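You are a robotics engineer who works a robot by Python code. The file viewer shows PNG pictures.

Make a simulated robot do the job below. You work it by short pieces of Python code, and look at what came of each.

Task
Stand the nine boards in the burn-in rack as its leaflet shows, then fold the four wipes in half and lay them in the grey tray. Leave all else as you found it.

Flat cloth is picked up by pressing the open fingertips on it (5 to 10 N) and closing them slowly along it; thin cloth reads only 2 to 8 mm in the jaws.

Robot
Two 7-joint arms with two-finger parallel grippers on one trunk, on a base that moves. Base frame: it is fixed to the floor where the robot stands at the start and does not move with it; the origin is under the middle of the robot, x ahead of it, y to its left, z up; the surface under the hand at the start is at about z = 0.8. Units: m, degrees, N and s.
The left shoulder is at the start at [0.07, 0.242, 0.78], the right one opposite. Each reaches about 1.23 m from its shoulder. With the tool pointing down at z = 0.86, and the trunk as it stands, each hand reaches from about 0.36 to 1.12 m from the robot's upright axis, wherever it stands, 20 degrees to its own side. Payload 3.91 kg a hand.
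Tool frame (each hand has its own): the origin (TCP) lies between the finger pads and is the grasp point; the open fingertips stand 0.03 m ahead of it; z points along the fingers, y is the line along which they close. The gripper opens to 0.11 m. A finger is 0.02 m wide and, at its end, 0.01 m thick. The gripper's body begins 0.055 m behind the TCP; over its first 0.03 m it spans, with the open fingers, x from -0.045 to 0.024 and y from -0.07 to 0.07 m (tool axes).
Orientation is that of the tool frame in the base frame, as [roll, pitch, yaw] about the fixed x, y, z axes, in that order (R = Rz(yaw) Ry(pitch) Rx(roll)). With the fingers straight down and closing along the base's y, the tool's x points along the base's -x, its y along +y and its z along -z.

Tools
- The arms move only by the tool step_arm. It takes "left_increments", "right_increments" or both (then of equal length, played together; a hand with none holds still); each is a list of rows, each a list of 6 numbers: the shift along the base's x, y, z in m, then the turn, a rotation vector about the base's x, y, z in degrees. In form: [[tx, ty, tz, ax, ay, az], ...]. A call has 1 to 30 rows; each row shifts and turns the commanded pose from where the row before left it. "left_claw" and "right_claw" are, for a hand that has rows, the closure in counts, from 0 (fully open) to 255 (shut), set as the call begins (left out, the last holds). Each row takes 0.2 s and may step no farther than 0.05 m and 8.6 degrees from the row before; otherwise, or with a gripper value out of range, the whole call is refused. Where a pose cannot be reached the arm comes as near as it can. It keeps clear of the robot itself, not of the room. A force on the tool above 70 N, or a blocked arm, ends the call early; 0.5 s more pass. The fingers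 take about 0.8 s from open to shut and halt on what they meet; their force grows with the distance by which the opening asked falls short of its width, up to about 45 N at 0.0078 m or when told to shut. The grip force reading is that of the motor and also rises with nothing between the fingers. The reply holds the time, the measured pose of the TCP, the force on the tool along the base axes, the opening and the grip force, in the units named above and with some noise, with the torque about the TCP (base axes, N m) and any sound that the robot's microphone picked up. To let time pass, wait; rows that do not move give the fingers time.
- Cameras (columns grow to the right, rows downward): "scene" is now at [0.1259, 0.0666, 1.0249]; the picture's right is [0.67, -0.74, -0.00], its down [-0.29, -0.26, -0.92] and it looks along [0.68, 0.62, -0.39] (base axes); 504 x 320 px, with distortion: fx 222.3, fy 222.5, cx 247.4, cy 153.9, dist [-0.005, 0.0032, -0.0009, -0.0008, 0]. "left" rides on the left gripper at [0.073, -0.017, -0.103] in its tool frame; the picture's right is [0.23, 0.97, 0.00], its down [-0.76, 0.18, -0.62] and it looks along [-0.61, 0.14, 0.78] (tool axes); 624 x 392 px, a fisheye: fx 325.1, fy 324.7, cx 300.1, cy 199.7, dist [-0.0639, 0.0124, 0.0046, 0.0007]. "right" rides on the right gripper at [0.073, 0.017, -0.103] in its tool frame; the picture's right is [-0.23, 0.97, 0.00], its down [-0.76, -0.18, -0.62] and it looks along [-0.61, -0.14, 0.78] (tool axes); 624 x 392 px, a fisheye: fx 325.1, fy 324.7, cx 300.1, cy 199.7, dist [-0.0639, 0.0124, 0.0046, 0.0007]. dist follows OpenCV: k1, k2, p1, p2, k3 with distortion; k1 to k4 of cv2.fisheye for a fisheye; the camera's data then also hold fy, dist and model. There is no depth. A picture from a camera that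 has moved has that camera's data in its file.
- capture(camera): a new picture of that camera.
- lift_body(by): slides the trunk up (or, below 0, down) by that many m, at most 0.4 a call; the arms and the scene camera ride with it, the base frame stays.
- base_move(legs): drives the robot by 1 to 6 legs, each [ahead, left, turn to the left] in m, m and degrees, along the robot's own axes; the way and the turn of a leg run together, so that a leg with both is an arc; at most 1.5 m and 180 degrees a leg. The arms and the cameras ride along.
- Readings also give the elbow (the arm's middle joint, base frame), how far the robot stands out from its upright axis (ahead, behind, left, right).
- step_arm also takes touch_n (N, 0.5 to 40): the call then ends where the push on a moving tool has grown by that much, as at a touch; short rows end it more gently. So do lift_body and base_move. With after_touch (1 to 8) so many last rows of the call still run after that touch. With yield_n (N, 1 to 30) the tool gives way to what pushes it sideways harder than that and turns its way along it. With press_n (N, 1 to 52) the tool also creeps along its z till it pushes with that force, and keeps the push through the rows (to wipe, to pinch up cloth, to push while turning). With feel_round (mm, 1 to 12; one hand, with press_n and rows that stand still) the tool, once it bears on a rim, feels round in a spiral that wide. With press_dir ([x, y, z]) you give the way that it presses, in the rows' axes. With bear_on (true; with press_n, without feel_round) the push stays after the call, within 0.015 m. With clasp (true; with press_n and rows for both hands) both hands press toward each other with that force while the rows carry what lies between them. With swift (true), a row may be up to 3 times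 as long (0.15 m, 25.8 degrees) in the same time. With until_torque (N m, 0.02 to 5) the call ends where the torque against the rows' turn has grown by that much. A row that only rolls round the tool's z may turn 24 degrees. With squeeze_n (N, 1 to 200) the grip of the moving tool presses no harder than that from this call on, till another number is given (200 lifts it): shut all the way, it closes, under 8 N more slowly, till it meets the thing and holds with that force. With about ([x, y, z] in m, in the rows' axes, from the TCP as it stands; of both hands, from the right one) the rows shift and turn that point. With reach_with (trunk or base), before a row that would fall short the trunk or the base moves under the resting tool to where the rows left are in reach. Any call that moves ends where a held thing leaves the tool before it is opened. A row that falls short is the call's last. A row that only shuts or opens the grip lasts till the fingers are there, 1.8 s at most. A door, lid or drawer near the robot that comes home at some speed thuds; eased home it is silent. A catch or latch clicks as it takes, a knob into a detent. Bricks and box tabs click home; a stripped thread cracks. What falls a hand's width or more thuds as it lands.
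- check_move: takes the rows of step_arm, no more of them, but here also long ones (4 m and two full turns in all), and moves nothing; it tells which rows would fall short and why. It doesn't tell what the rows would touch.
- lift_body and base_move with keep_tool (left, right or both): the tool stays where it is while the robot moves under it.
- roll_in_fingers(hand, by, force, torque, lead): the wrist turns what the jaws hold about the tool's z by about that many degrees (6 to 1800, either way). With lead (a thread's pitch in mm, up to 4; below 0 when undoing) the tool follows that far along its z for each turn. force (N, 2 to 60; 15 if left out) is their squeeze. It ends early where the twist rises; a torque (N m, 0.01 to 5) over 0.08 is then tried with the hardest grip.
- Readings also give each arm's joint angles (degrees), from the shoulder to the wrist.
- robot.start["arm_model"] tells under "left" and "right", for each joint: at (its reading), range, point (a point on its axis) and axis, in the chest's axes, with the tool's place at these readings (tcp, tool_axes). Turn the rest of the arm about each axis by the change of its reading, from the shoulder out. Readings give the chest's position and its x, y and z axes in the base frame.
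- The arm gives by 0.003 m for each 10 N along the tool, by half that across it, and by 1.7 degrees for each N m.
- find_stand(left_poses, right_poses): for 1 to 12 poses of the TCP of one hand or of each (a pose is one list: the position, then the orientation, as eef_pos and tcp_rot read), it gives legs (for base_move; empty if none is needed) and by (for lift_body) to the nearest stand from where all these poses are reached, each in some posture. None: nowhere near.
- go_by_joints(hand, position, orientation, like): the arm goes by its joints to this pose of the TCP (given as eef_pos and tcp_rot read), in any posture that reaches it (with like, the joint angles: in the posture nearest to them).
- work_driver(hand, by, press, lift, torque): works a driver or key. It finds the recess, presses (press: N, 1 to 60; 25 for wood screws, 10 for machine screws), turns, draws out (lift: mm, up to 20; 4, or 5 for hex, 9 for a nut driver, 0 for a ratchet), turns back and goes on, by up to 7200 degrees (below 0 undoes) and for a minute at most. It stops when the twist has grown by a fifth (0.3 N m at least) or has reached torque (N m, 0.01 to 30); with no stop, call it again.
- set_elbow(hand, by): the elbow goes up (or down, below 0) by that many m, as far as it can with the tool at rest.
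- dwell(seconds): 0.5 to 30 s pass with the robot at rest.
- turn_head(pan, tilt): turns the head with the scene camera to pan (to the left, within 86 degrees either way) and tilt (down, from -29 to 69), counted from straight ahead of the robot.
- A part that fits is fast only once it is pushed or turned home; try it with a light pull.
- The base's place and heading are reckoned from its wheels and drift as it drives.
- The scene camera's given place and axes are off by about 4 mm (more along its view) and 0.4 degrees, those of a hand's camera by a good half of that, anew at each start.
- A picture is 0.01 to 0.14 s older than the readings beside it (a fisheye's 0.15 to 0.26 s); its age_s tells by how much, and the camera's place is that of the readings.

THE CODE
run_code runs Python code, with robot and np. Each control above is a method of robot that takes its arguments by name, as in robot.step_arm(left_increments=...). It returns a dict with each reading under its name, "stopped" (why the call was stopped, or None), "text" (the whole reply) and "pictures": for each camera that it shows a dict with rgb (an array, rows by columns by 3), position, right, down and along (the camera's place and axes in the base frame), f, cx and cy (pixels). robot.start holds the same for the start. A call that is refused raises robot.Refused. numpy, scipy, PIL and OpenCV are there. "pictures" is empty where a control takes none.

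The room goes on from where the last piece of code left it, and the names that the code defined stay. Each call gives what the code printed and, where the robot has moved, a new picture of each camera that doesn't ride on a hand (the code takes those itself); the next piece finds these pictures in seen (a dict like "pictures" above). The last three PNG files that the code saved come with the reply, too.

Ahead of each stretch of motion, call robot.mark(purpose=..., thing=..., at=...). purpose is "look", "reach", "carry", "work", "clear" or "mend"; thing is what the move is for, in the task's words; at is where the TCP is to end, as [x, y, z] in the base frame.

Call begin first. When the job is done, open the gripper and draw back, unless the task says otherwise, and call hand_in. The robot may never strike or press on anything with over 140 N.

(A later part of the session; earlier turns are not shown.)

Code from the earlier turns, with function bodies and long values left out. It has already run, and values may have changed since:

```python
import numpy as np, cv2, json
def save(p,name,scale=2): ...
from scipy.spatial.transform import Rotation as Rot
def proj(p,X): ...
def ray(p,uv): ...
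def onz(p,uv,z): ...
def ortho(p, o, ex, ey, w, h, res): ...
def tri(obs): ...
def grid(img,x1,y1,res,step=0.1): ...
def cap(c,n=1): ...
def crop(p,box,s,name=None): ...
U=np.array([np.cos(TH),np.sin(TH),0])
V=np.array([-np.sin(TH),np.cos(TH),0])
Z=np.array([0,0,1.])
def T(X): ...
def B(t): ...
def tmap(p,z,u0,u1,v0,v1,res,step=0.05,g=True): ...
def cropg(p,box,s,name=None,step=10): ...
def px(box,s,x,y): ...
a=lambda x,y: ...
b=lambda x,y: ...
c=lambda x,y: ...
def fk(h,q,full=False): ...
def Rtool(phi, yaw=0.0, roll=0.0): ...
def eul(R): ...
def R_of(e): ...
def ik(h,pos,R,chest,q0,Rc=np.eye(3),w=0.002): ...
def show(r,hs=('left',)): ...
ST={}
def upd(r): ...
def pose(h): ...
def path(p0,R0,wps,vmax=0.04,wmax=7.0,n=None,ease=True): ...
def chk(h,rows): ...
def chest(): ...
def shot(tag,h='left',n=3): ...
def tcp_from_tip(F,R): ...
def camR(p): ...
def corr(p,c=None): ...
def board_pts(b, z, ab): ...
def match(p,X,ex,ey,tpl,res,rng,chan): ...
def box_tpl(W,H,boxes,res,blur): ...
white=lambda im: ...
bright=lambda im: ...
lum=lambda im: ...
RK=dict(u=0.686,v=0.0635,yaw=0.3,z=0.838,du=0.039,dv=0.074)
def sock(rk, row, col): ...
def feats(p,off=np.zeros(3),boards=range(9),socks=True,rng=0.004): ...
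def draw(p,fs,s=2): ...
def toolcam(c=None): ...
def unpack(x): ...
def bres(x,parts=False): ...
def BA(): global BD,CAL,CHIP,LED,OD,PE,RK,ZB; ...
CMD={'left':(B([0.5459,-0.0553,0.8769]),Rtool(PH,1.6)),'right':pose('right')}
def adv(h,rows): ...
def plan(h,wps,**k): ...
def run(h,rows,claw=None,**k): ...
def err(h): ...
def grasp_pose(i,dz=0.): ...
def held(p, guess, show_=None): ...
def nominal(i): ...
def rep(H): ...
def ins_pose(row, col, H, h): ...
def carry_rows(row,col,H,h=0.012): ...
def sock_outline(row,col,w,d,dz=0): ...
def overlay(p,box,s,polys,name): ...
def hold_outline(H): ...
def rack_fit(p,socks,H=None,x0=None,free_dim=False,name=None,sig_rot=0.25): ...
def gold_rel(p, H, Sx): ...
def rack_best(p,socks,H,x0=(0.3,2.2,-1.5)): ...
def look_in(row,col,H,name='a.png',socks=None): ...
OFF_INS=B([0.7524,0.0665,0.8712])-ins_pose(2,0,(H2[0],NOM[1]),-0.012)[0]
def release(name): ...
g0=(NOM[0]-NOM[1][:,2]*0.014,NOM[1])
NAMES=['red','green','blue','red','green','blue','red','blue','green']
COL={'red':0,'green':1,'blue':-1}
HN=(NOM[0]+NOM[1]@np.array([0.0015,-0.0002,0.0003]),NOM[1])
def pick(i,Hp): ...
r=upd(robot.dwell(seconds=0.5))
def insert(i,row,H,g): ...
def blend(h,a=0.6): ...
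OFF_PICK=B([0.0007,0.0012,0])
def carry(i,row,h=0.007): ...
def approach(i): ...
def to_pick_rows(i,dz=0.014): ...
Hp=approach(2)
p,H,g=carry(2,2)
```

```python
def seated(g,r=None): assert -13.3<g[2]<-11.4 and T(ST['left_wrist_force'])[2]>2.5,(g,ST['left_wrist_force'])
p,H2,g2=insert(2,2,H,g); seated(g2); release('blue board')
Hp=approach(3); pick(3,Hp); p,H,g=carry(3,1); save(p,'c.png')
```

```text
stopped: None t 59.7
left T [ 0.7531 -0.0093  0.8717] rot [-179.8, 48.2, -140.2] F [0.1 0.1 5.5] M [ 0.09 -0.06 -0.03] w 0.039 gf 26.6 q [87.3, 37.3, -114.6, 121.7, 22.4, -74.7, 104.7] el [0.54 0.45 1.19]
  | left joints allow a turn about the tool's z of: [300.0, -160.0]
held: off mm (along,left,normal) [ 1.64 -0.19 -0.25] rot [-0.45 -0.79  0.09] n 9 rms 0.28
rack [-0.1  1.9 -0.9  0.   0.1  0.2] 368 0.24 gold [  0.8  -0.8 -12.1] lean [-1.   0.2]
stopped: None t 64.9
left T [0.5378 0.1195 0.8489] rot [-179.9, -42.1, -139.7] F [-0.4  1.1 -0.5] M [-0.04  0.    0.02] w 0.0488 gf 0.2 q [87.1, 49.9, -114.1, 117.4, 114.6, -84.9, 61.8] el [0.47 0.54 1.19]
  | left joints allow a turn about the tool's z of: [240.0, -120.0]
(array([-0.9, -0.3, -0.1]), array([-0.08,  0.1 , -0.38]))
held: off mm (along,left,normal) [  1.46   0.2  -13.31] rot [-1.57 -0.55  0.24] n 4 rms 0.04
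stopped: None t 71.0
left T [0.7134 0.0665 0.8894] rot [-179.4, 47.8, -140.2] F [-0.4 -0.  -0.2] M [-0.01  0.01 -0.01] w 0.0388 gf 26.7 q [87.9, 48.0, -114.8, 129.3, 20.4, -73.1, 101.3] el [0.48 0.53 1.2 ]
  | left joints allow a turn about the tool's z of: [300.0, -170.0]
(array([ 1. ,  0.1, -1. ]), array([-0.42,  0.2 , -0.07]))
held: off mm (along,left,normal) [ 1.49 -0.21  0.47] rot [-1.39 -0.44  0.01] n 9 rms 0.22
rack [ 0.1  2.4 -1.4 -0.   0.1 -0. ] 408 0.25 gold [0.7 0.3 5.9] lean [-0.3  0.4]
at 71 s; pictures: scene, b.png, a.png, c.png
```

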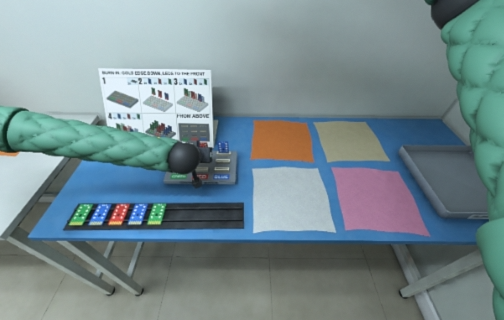

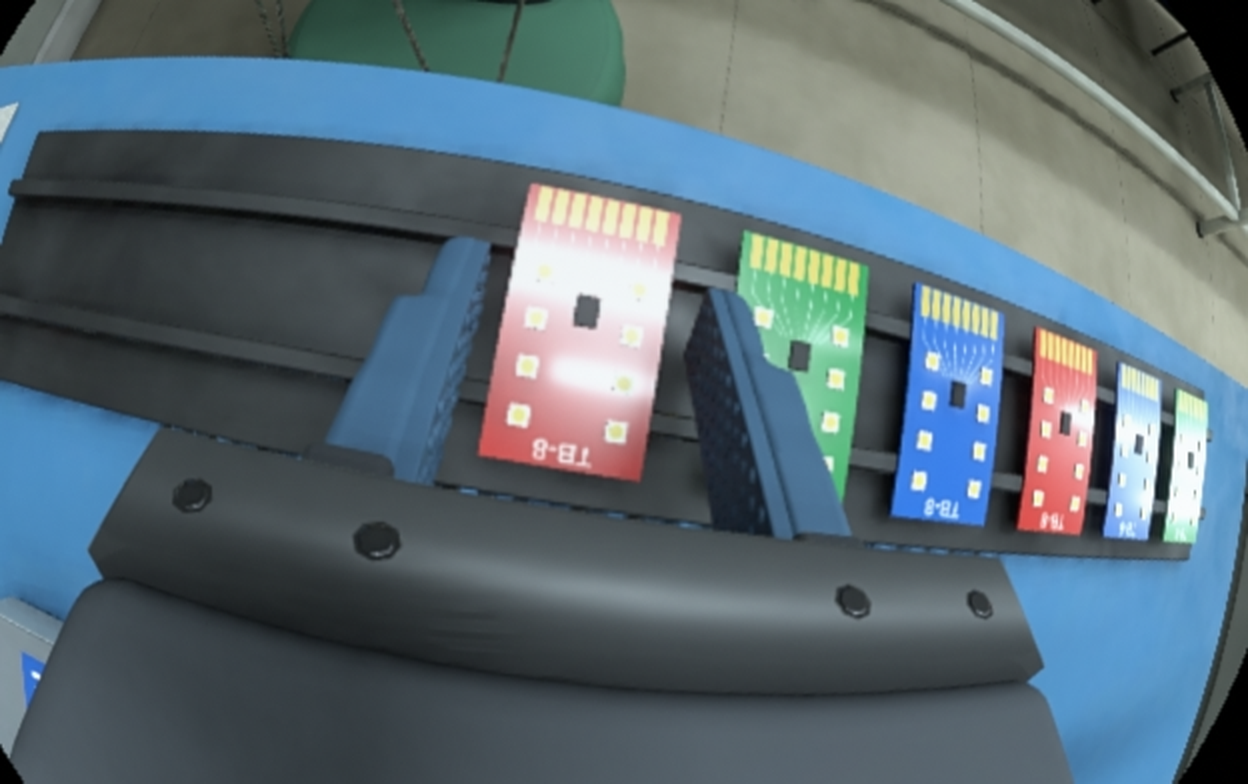

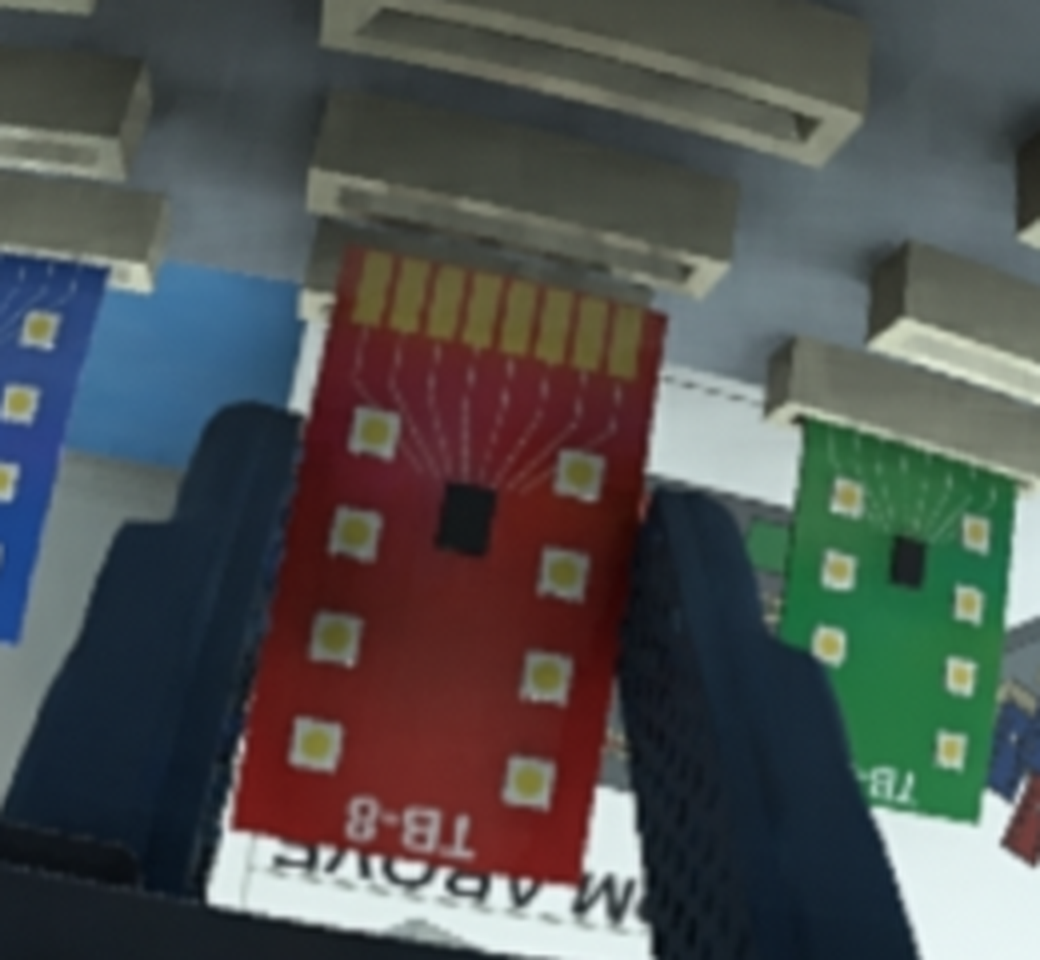

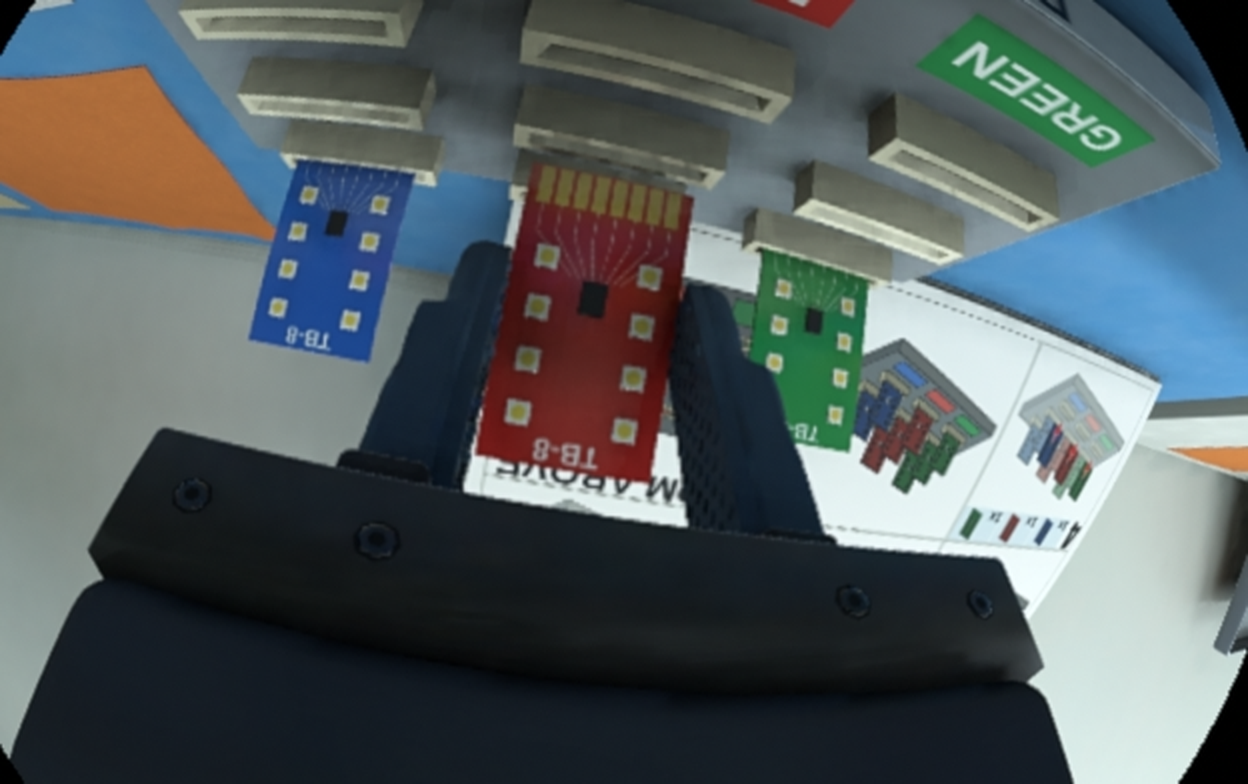

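```python
STAND=[(2,0),(2,1),(2,-1)]
def boxpts(x0,x1,y0,y1,z0,z1,s=0.005):
    g=np.stack(np.meshgrid(*[np.linspace(a,b,max(2,int((b-a)/s)+1)) for a,b in((x0,x1),(y0,y1),(z0,z1))]),-1).reshape(-1,3); return g
def clearance(rows,w,holding,skip=None):
    pts=[boxpts(-.01,.01,w/2,w/2+.01,.01,.03),boxpts(-.01,.01,-w/2-.01,-w/2,.01,.03),boxpts(-.01,.01,w/2,w/2+.017,-.055,.01),boxpts(-.01,.01,-w/2-.017,-w/2,-.055,.01),boxpts(-.045,.024,-.085,.085,-.13,-.055,0.012),boxpts(.05,.095,-.04,.005,-.125,-.08,0.012)]
    if holding: pts.append(HN[0]+boxpts(-.035,.035,-.02,.02,-.0016,0)@HN[1].T)
    pts=np.vstack(pts); p,R=CMD['left']; best=(9,None)
    for k,wr in enumerate(rows):
        for sub in range(3):
            p=p+wr[:3]/3; R=Rot.from_rotvec(np.radians(wr[3:])/3).as_matrix()@R; X=T(p+pts@R.T)
            for s in STAND:
                if s==skip: continue
                c=T(sock(RK,*s))+[0,0.002,0.022]; d=np.linalg.norm(np.maximum(abs(X-c)-[0.003,0.02,0.036],0),axis=1).min()
                if d<best[0]: best=(round(float(d),4),k,s)
    return best
def carry(i,row,h=0.007):
    col=COL[NAMES[i]]
    p0,R0=CMD['left']; p1,R1=ins_pose(row,col,HN,h); p1=p1+OFF_INS
    def Rm(s): return Rot.from_rotvec(Rot.from_matrix(R1@R0.T).as_rotvec()*s).as_matrix()@R0
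    mid=(p0+p1)/2; mid[2]=p1[2]+0.022; mid=mid+V*((p1-mid)@V)*0.35-U*0.018
    rows=plan('left',[(p0+Z*0.03,Rm(0.03)),(mid,Rm(0.6)),(p1+Z*0.016-U*0.022,Rm(0.99)),(p1,R1)],vmax=0.033)
    cl=clearance(rows,0.04,True); print('clear',cl,len(rows)); assert cl[0]>0.01
    c=robot.check_move(left_increments=rows.tolist()); assert 'every row' in c['text'],c['text']
    robot.mark(purpose='carry',thing=NAMES[i]+' board',at=(p1-Z*(h+0.012)).tolist())
    r=run('left',np.r_[rows,np.zeros((3,6))]); show(r); assert not r['stopped']; print(err('left')); blend('left')
    return look_in(row,col,HN)
def approach(i):
    rows=to_pick_rows(i); c=robot.check_move(left_increments=rows.tolist()); assert 'every row' in c['text'],c['text']
    cl=clearance(rows,0.049,False,skip=STAND[-1]); cl2=clearance(rows,0.049,False); print('clear',cl,cl2,len(rows)); assert cl[0]>0.01 and cl2[0]>0.002
    robot.mark(purpose='reach',thing=NAMES[i]+' board',at=(grasp_pose(i)[0]+OFF_PICK).tolist())
    r=run('left',np.r_[rows,np.zeros((2,6))]); show(r); assert not r['stopped']; print(err('left')); blend('left')
    p=shot('pre'); Hp=held(p,g0); rep(Hp); save(p,'b.png'); assert Hp[2]>=4
    return Hp
p,H2,g2=insert(3,1,H,g); seated(g2); release('red board'); STAND.append((1,0))
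Hp=approach(4); pick(4,Hp); p,H,g=carry(4,1); save(p,'c.png')
```

```text
stopped: None t 73.1
left T [0.7114 0.0659 0.8719] rot [-179.8, 48.4, -140.5] F [-1.4 -0.5  5.2] M [ 0.09 -0.06  0.  ] w 0.0388 gf 26.5 q [86.3, 47.4, -115.6, 128.3, 18.0, -73.0, 102.2] el [0.48 0.52 1.19]
  | left joints allow a turn about the tool's z of: [300.0, -170.0]
held: off mm (along,left,normal) [ 1.5  -0.22  0.57] rot [-1.85  0.19  0.05] n 9 rms 0.24
rack [-0.1  2.3 -1.   0.  -0.1  0. ] 368 0.25 gold [ -0.2   0.5 -12.2] lean [-0.1  0.2]
clear (0.0282, 0, (2, 0)) (0.0038, 0, (1, 0)) 17
stopped: None t 78.1
left T [0.5375 0.1773 0.8501] rot [-179.9, -41.8, -139.4] F [-0.9  0.5 -0.1] M [ 0.05 -0.02 -0.02] w 0.049 gf 0.1 q [89.8, 55.1, -117.3, 117.5, 113.6, -86.5, 56.8] el [0.43 0.57 1.21]
  | left joints allow a turn about the tool's z of: [230.0, -120.0]
(array([ 0.5, -0.5,  1.1]), array([-0.07, -0.2 , -0.08]))
held: off mm (along,left,normal) [ -0.2   -0.5  -14.59] rot [-0.21  1.    0.12] n 5 rms 0.09
clear (0.0177, 16, (1, 0)) 17
stopped: None t 84.0
left T [0.7134 0.1412 0.8903] rot [-179.6, 47.8, -140.1] F [-0.3 -0.9  1.5] M [-0.02  0.    0.  ] w 0.039 gf 26.8 q [88.1, 56.9, -115.2, 129.9, 19.2, -67.0, 96.4] el [0.42 0.58 1.2 ]
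  | left joints allow a turn about the tool's z of: [290.0, -180.0]
(array([ 1.3, -0.2, -0.1]), array([-0.28,  0.2 ,  0.18]))
held: off mm (along,left,normal) [ 1.47 -0.21  0.16] rot [-0.81  0.13 -0.08] n 9 rms 0.17
rack [-0.6  1.   0.  -0.   0.   0. ] 336 0.24 gold [1.3 0.5 5.9] lean [0.4 0.2]
at 84 s; pictures: scene, b.png, a.png, c.png
```

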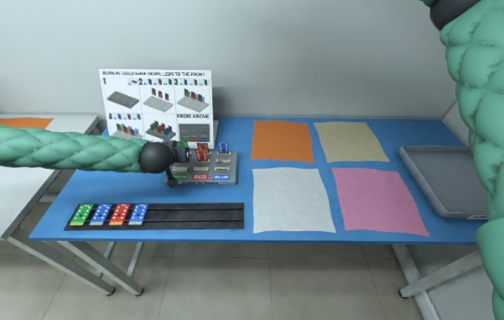

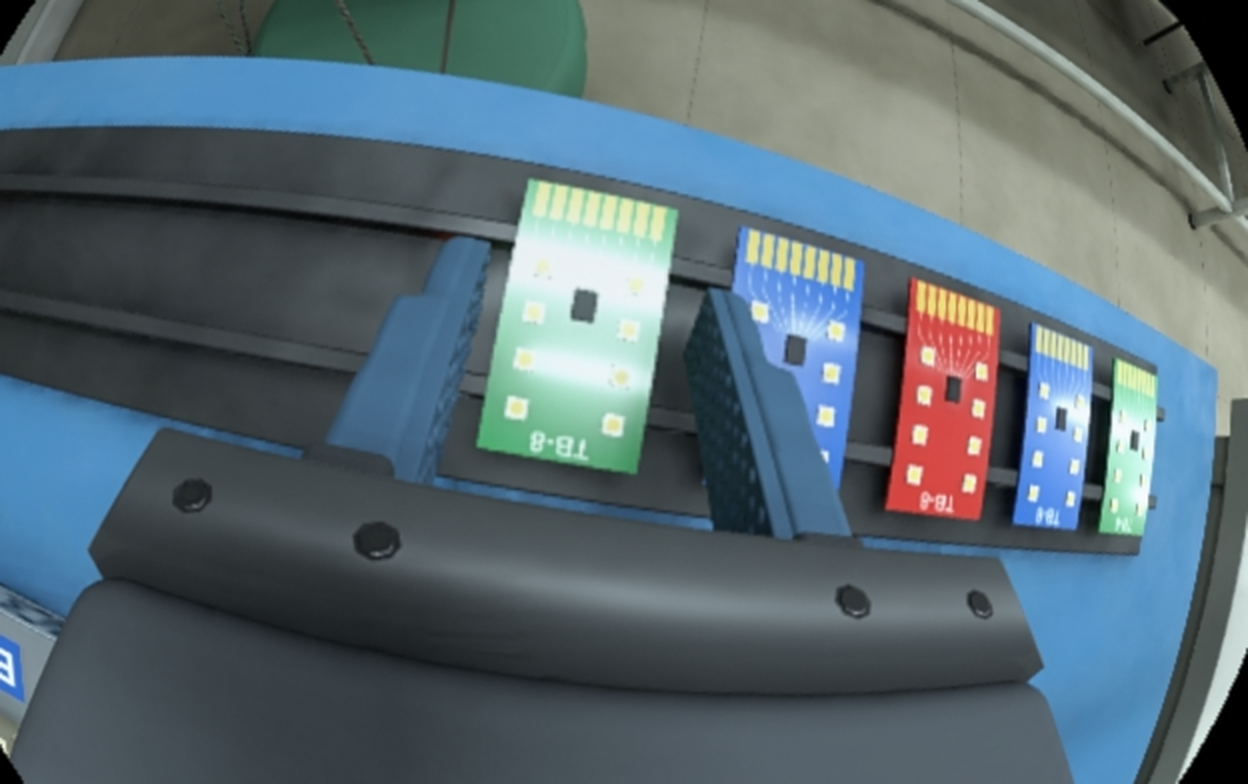

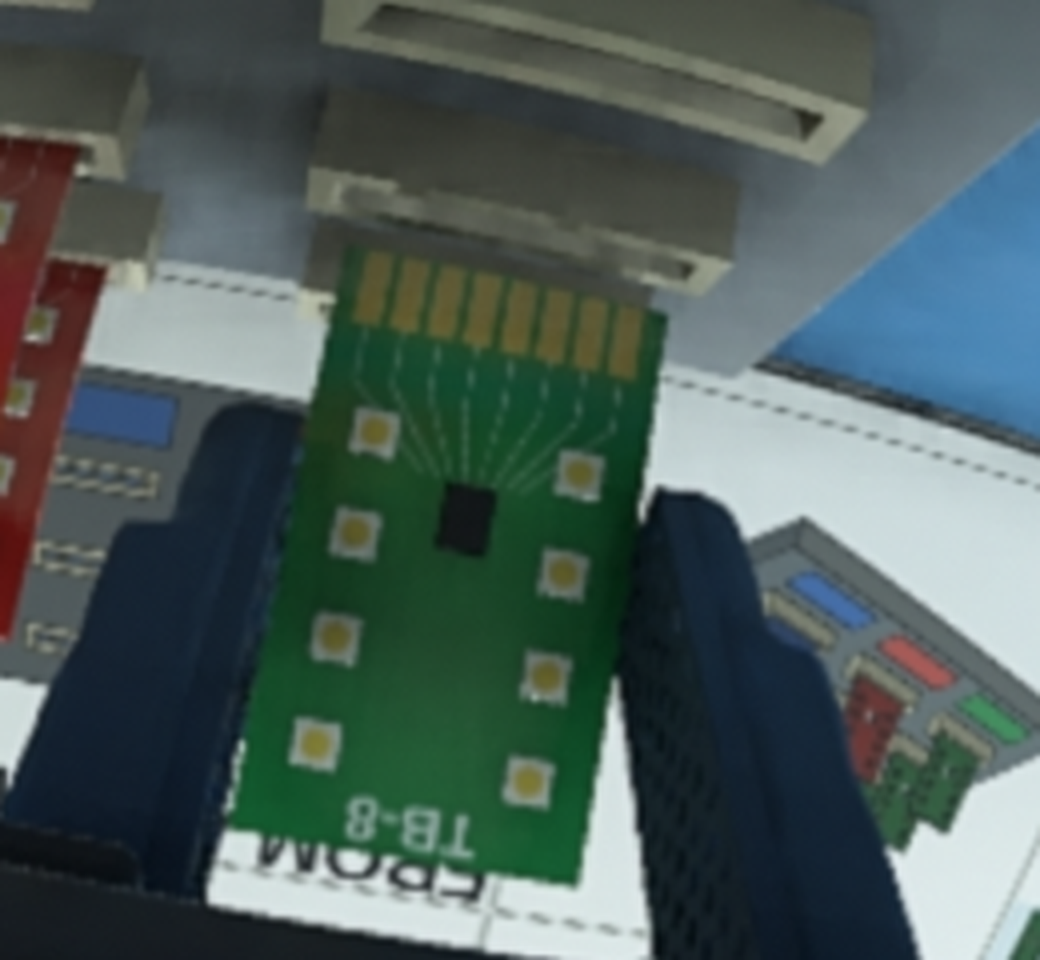

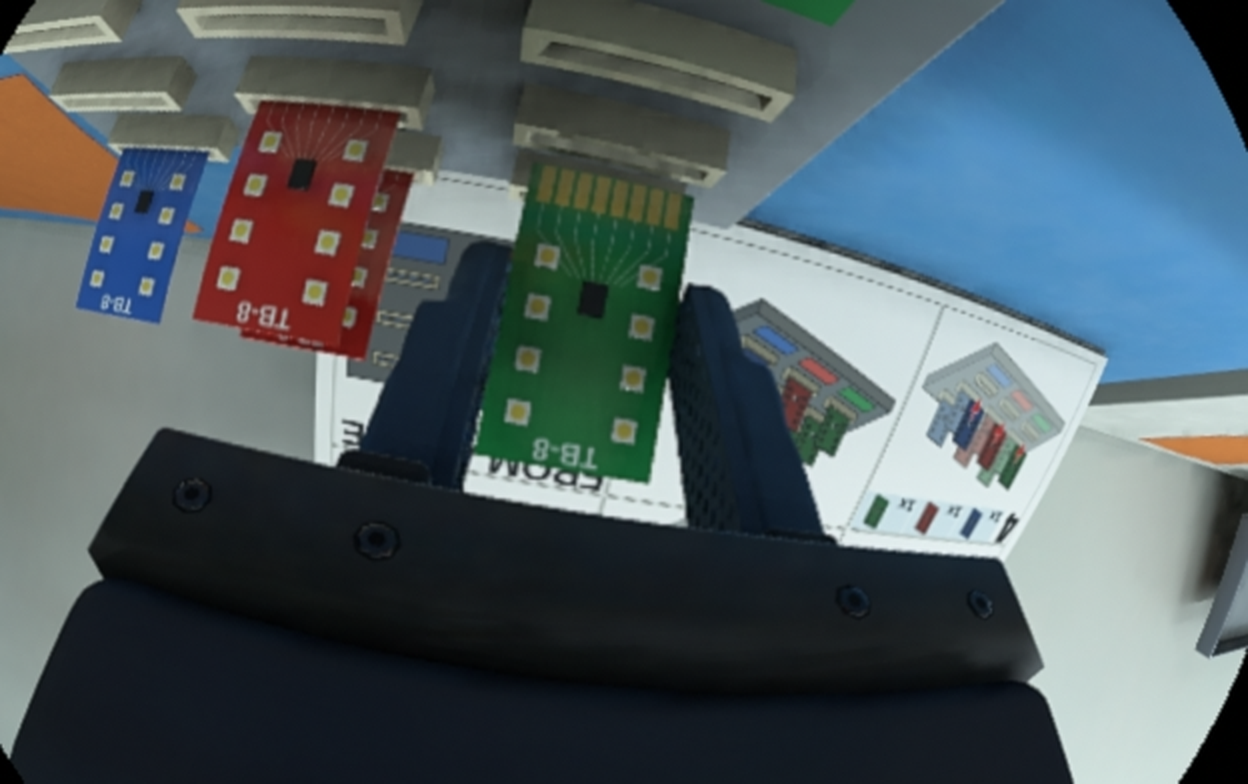

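```python
p,H2,g2=insert(4,1,H,g); seated(g2); release('green board'); STAND.append((1,1))
Hp=approach(5); pick(5,Hp); p,H,g=carry(5,1)
p,H2,g2=insert(5,1,H,g); seated(g2); save(p,'c.png'); release('blue board'); STAND.append((1,-1))
Hp=approach(6); pick(6,Hp); p,H,g=carry(6,0); save(p,'b.png')
```

```text
stopped: None t 86.0
left T [0.7106 0.141  0.8714] rot [-179.8, 48.3, -140.2] F [0.4 0.5 7.1] M [ 0.07 -0.15  0.02] w 0.039 gf 26.9 q [85.7, 56.5, -115.2, 129.1, 16.3, -67.1, 97.5] el [0.42 0.58 1.19]
  | left joints allow a turn about the tool's z of: [290.0, -180.0]
held: off mm (along,left,normal) [ 1.47 -0.2   0.16] rot [-1.23  0.41 -0.07] n 9 rms 0.24
rack [ 0.2  2.2 -1.5 -0.  -0.1  0. ] 306 0.25 gold [ -0.8  -0.2 -12.1] lean [0.1 0.1]
clear (0.013, 0, (1, 0)) (0.0035, 0, (1, 1)) 17
stopped: None t 91.4
left T [0.5349 0.2359 0.85  ] rot [180.0, -41.9, -139.2] F [-0.3 -0.5 -0.6] M [0.01 0.01 0.  ] w 0.0489 gf 0.0 q [90.9, 60.2, -119.2, 116.6, 111.7, -88.6, 51.7] el [0.39 0.6  1.22]
  | left joints allow a turn about the tool's z of: [220.0, -130.0]
(array([-0.7,  0.2,  1. ]), array([ 0.  , -0.1 ,  0.05]))
held: off mm (along,left,normal) [  0.97  -0.61 -14.24] rot [-2.21  0.24  0.2 ] n 5 rms 0.04
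clear (0.0183, 16, (1, 0)) 17
stopped: None t 97.5
left T [ 0.7118 -0.0059  0.8909] rot [-179.9, 47.9, -140.4] F [-0.1 -0.1  0.1] M [-0.01 -0.01  0.01] w 0.039 gf 26.5 q [89.0, 38.0, -115.9, 127.0, 22.8, -78.1, 106.8] el [0.54 0.46 1.21]
  | left joints allow a turn about the tool's z of: [310.0, -160.0]
(array([-0.8,  2.7,  0.5]), array([-0.08,  0.1 ,  0.1 ]))
held: off mm (along,left,normal) [ 1.26 -0.24  0.05] rot [-0.95  0.79  0.16] n 9 rms 0.2
rack [ 0.8  2.9 -1.1  0.   0.   0.1] 349 0.24 gold [-0.  1.  6.] lean [0.8 0.3]
stopped: None t 99.6
left T [ 0.7115 -0.0095  0.8727] rot [180.0, 48.3, -140.5] F [-3.6  1.5  9.9] M [ 0.06 -0.04  0.04] w 0.039 gf 26.8 q [87.2, 37.4, -116.7, 125.8, 20.3, -77.8, 107.6] el [0.54 0.45 1.2 ]
  | left joints allow a turn about the tool's z of: [310.0, -160.0]
held: off mm (along,left,normal) [ 1.29 -0.23  0.12] rot [-1.41  1.23  0.18] n 9 rms 0.25
rack [ 0.3  1.8 -1.7 -0.  -0.1  0.1] 298 0.25 gold [ -1.   -0.5 -12.2] lean [1.  0.2]
clear (0.0135, 0, (1, 0)) (0.0041, 0, (1, -1)) 17
stopped: None t 105.2
left T [0.5341 0.2931 0.8475] rot [-179.8, -41.8, -139.7] F [ 0.   0.  -0.2] M [-0.04  0.01  0.  ] w 0.0492 gf 0.1 q [94.6, 64.1, -123.9, 115.2, 110.5, -89.7, 45.9] el [0.36 0.62 1.23]
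  | left joints allow a turn about the tool's z of: [220.0, -130.0]
(array([ 0.2, -0.6, -1.5]), array([-0.14, -0.2 , -0.32]))
held: off mm (along,left,normal) [  1.12   1.77 -12.71] rot [1.23 1.27 0.32] n 4 rms 0.03
clear (0.0256, 16, (1, 0)) 17
stopped: None t 111.8
left T [0.6727 0.0644 0.8913] rot [-179.8, 48.1, -140.3] F [-0.2 -0.5 -0.2] M [0.   0.   0.01] w 0.0388 gf 26.4 q [88.8, 47.7, -118.3, 133.4, 18.0, -76.6, 105.2] el [0.48 0.53 1.21]
  | left joints allow a turn about the tool's z of: [300.0, -170.0]
(array([ 0.3, -1.8,  0.9]), array([-0.15, -0.1 ,  0.13]))
held: off mm (along,left,normal) [ 0.65 -0.19  0.21] rot [-0.44  0.96  0.27] n 9 rms 0.25
rack [ 0.3  0.4 -1.6  0.   0.   0.1] 282 0.25 gold [ 0.6 -1.1  6. ] lean [0.8 0.4]
at 112 s; pictures: scene, c.png, a.png, b.png
```

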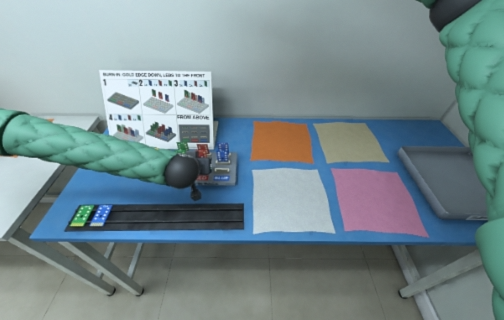

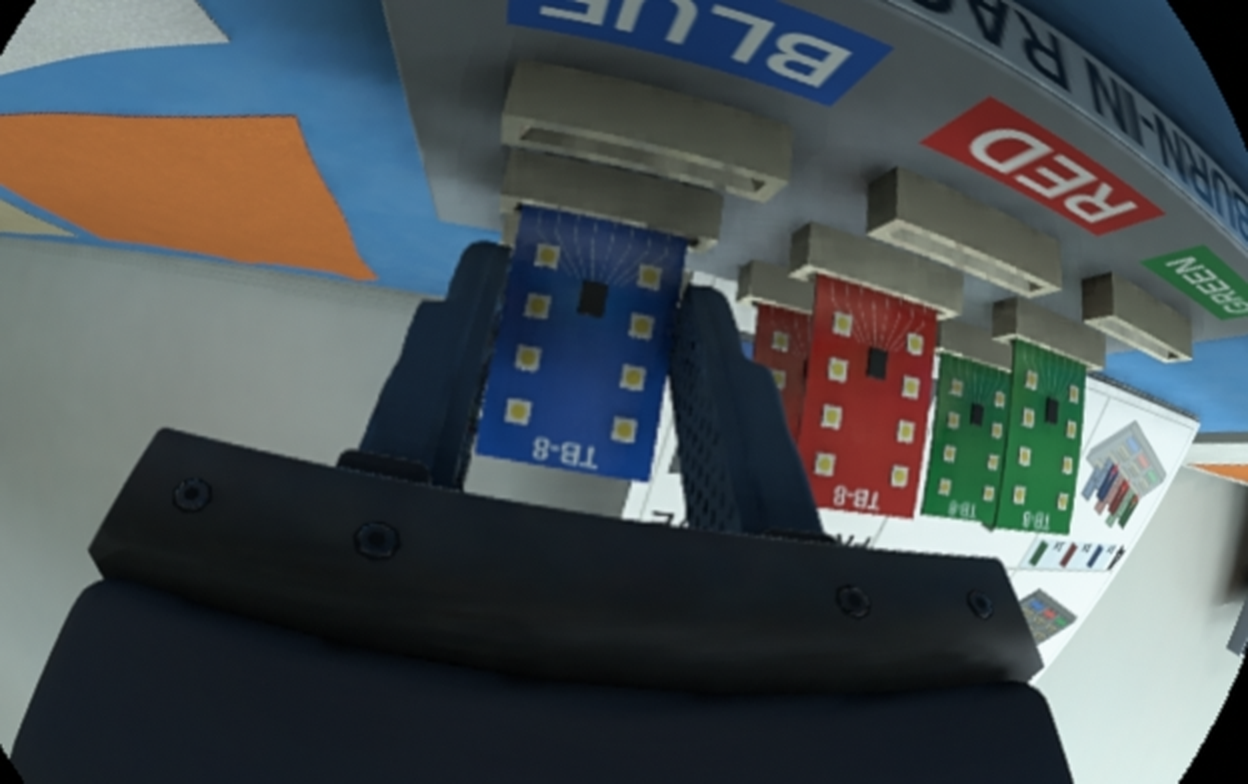

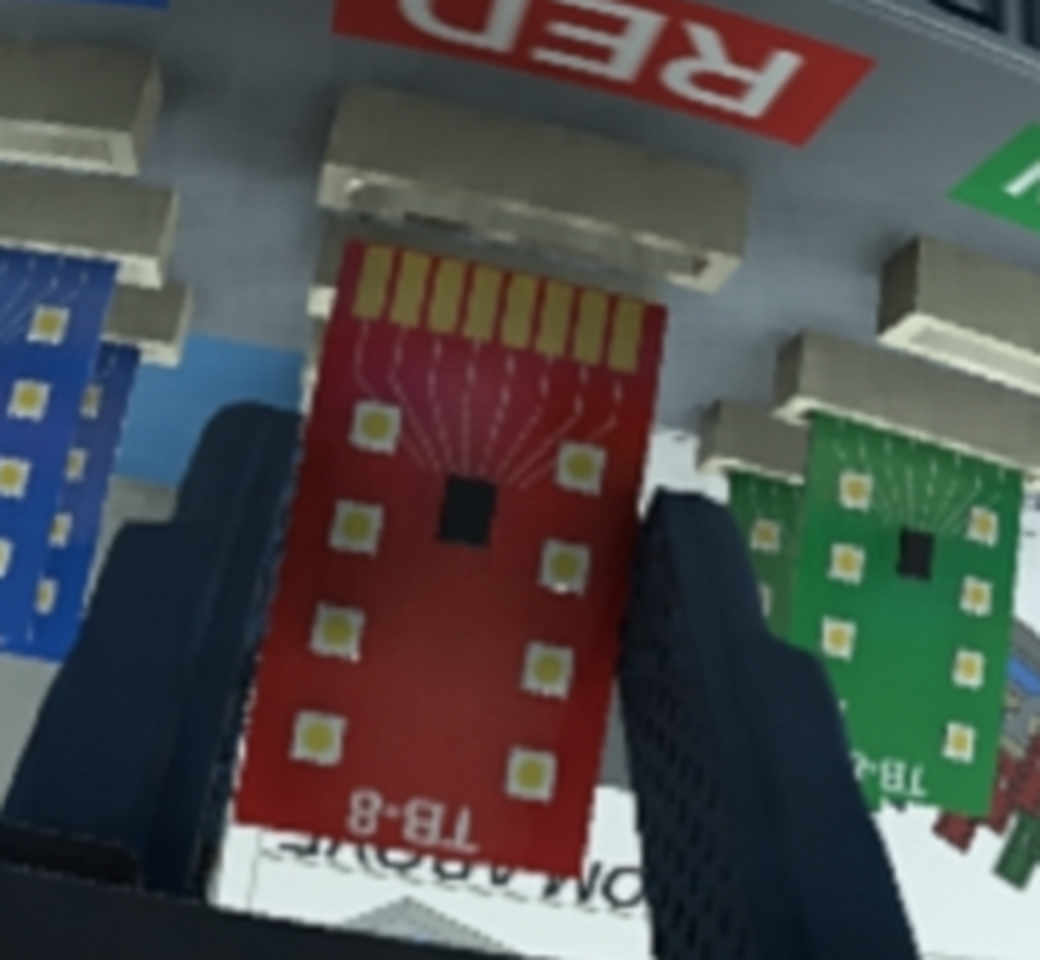

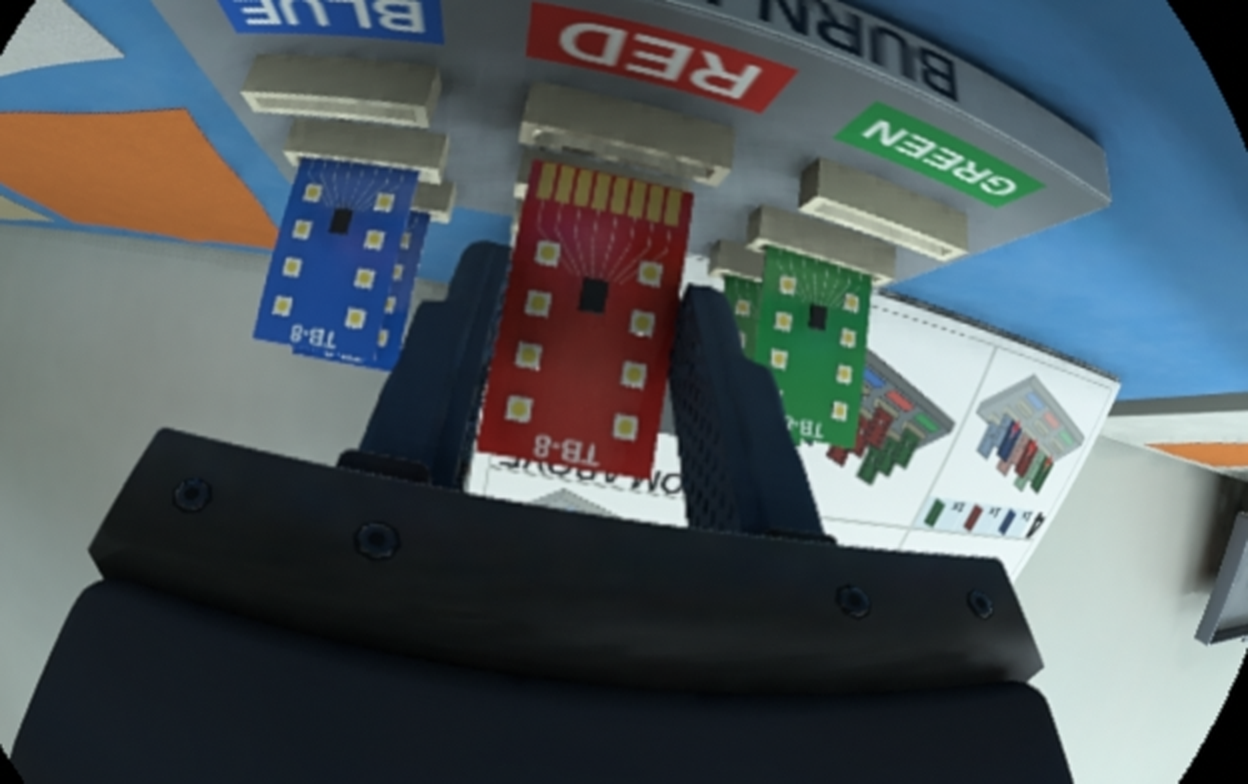

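```python
adj=np.array([0.6,0,0])
p,H2,g2=insert(6,0,H,g+adj); seated(g2); release('red board'); STAND.append((0,0))
Hp=approach(7); pick(7,Hp); p,H,g=carry(7,0)
p,H2,g2=insert(7,0,H,g+adj); seated(g2); save(p,'c.png')
```

```text
stopped: None t 113.9
left T [0.6715 0.0658 0.874 ] rot [179.9, 48.5, -140.3] F [-0.9  0.7 10.1] M [ 0.15 -0.16 -0.02] w 0.0388 gf 25.9 q [86.7, 47.5, -118.6, 132.4, 15.5, -76.5, 105.6] el [0.48 0.53 1.19]
  | left joints allow a turn about the tool's z of: [300.0, -170.0]
held: off mm (along,left,normal) [ 0.65 -0.17  0.09] rot [-0.1   1.04  0.26] n 9 rms 0.31
rack [ 1.1  1.5 -1.8 -0.   0.1  0. ] 220 0.25 gold [ -0.2   0.6 -12.3] lean [0.6 0.2]
clear (0.0291, 0, (1, 0)) (0.0043, 1, (0, 0)) 17
stopped: None t 119.1
left T [0.5324 0.3526 0.8484] rot [-179.7, -42.0, -139.5] F [ 0.1 -0.6 -0.5] M [0.02 0.05 0.03] w 0.0488 gf 0.0 q [94.3, 69.1, -123.0, 112.9, 108.4, -93.5, 40.5] el [0.31 0.64 1.23]
  | left joints allow a turn about the tool's z of: [210.0, -130.0]
(array([-0.1,  0.8, -0.6]), array([-0.22, -0.01, -0.05]))
held: off mm (along,left,normal) [  0.61  -0.51 -13.21] rot [-0.13  0.61  0.04] n 6 rms 0.03
clear (0.0183, 16, (0, 0)) 17
stopped: None t 125.3
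left T [ 0.6731 -0.0093  0.8907] rot [-179.8, 47.8, -140.1] F [ 0.1  0.3 -0.2] M [0.01 0.01 0.04] w 0.0388 gf 26.1 q [88.3, 38.0, -116.8, 131.2, 21.2, -82.0, 109.3] el [0.54 0.46 1.2 ]
  | left joints allow a turn about the tool's z of: [310.0, -160.0]
(array([ 0.4, -0.5,  0.3]), array([-0.15,  0.2 ,  0.33]))
held: off mm (along,left,normal) [ 0.59 -0.2   0.29] rot [0.01 0.66 0.05] n 9 rms 0.23
rack [-0.1  1.9 -0.4  0.   0.   0.1] 229 0.25 gold [-0.1  0.2  4.9] lean [0.8 0.2]
stopped: None t 127.3
left T [ 0.6729 -0.009   0.8723] rot [-179.8, 48.1, -140.2] F [-2.   0.4  8. ] M [ 0.06 -0.14  0.01] w 0.0388 gf 26.3 q [86.4, 37.7, -117.2, 130.1, 19.1, -82.0, 109.7] el [0.54 0.45 1.19]
  | left joints allow a turn about the tool's z of: [310.0, -160.0]
held: off mm (along,left,normal) [ 0.59 -0.2   0.2 ] rot [0.07 0.94 0.09] n 9 rms 0.3
rack [-0.   1.3 -1.2 -0.1  0.   0. ] 167 0.26 gold [  0.6  -0.  -12.6] lean [0.8 0.2]
at 127 s; pictures: scene, b.png, a.png, c.png
```

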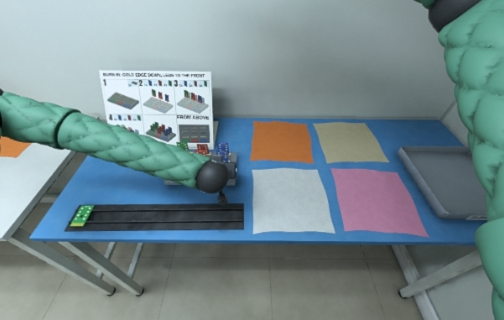

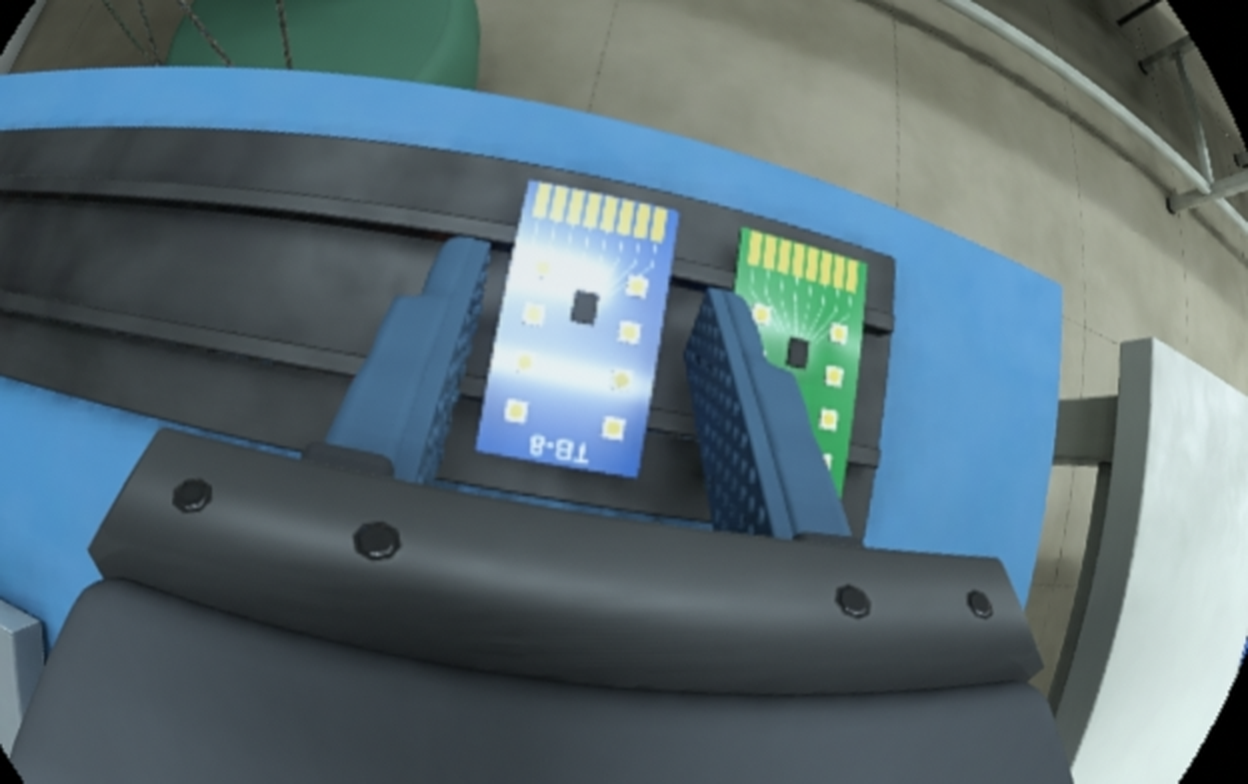

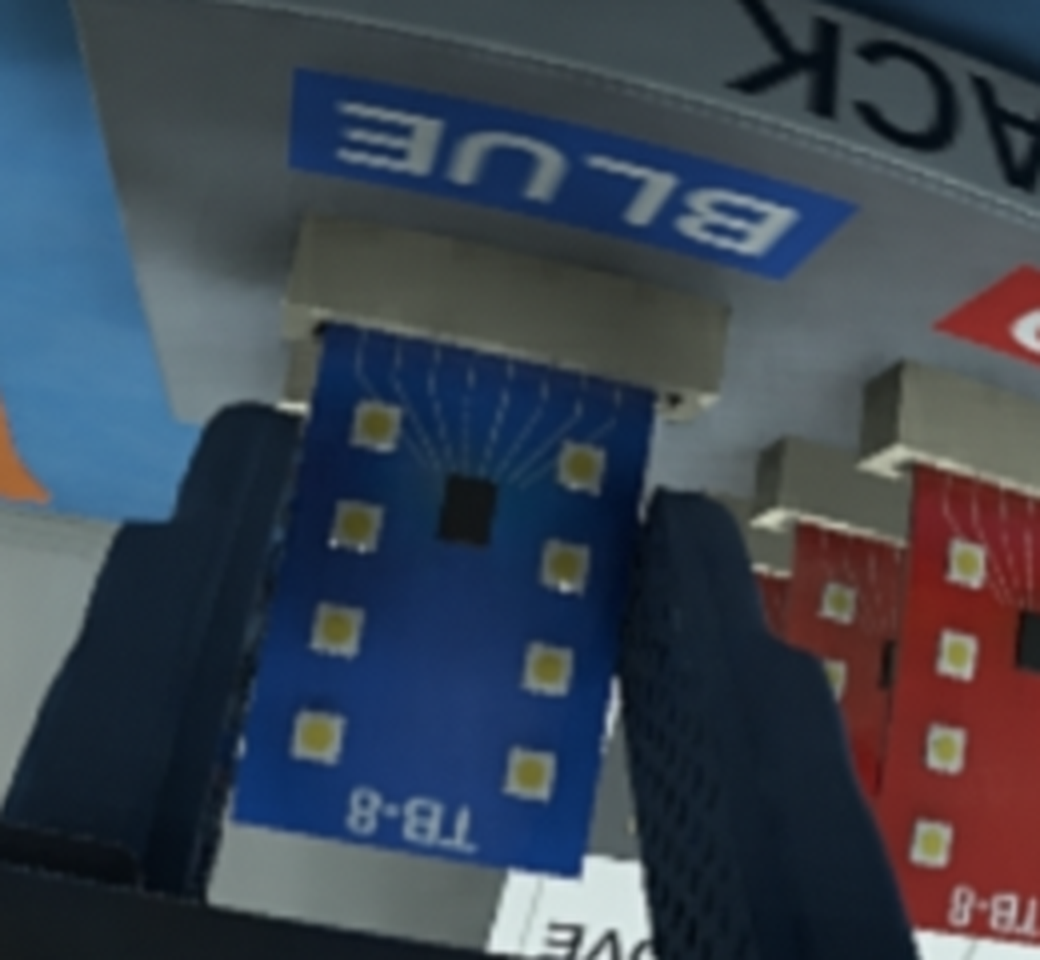

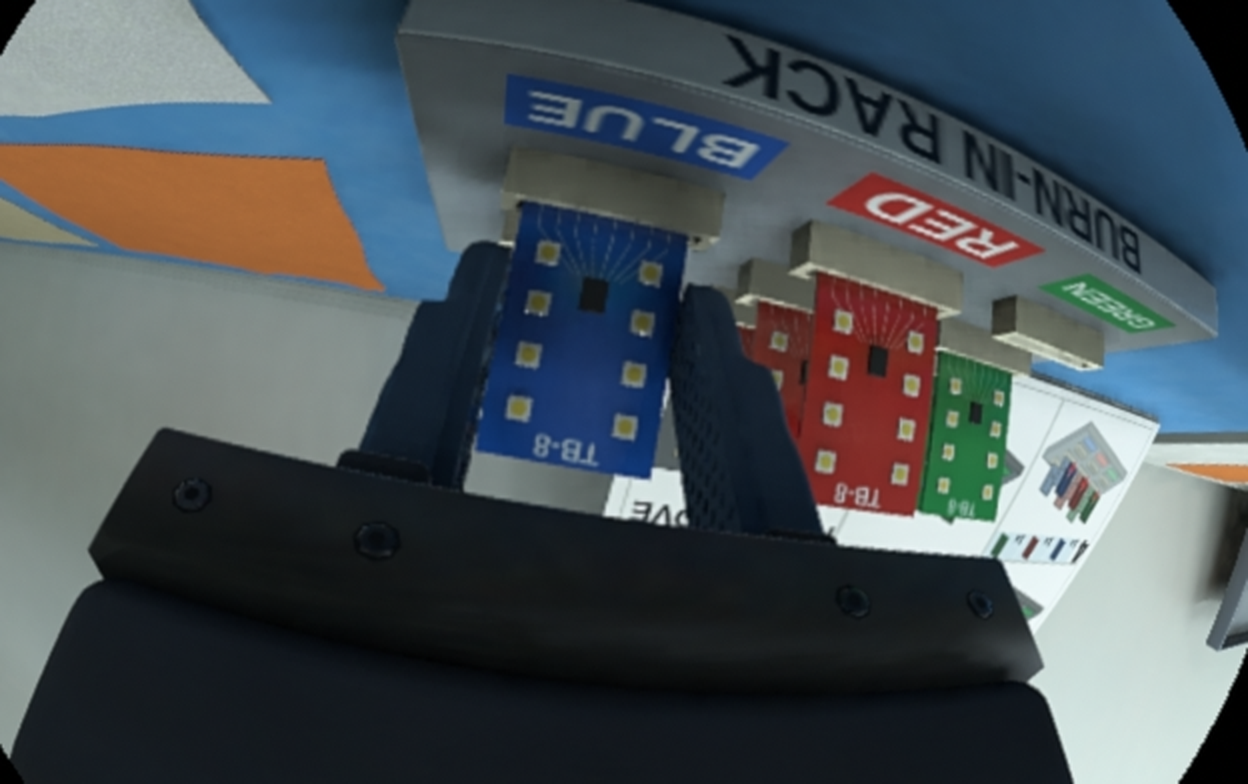

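```python
release('blue board'); STAND.append((0,-1))
Hp=approach(8); pick(8,Hp); p,H,g=carry(8,0)
p,H2,g2=insert(8,0,H,g+adj); seated(g2); save(p,'c.png')
```

```text
clear (0.0147, 0, (0, 0)) (0.0036, 0, (0, -1)) 17
stopped: None t 133.2
left T [0.5315 0.4097 0.8471] rot [-179.6, -41.9, -139.7] F [ 0.6 -0.  -0.9] M [0.01 0.   0.01] w 0.0491 gf 0.0 q [97.6, 72.7, -126.4, 110.2, 106.6, -95.5, 34.4] el [0.28 0.65 1.24]
  | left joints allow a turn about the tool's z of: [200.0, -140.0]
(array([ 0.7, -0.1, -1.9]), array([-0.3 , -0.11, -0.18]))
held: off mm (along,left,normal) [  0.66  -0.71 -13.05] rot [-0.66 -0.18  0.19] n 6 rms 0.09
clear (0.0177, 16, (0, 0)) 17
stopped: None t 139.1
left T [0.6706 0.1408 0.8906] rot [-179.7, 47.9, -140.4] F [-0.6  0.  -0.8] M [0.   0.   0.02] w 0.0387 gf 26.3 q [86.2, 58.8, -115.4, 134.4, 16.2, -69.9, 97.5] el [0.4  0.59 1.2 ]
  | left joints allow a turn about the tool's z of: [290.0, -180.0]
(array([-1.5, -0.4,  0.2]), array([-0.21,  0.1 , -0.05]))
held: off mm (along,left,normal) [ 1.74 -0.21  0.89] rot [-1.   0.1  0.1] n 9 rms 0.2
rack [-0.4  1.2 -0.3 -0.   0.1  0. ] 202 0.26 gold [-0.7 -0.4  7.5] lean [0.3 0.4]
stopped: None t 141.3
left T [0.6713 0.1417 0.8715] rot [179.9, 48.5, -140.7] F [0.5 0.1 9. ] M [ 0.07 -0.16  0.01] w 0.0387 gf 26.5 q [84.4, 58.0, -116.3, 133.1, 13.2, -69.7, 98.8] el [0.4  0.59 1.19]
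  | left joints allow a turn about the tool's z of: [290.0, -180.0]
held: off mm (along,left,normal) [ 1.73 -0.2   0.57] rot [-0.59 -0.39  0.05] n 9 rms 0.29
rack [-0.3  2.5 -0.7  0.  -0.1 -0. ] 148 0.25 gold [ -0.    0.1 -12.1] lean [-0.8 -0.1]
at 141 s; pictures: scene, b.png, a.png, c.png
```

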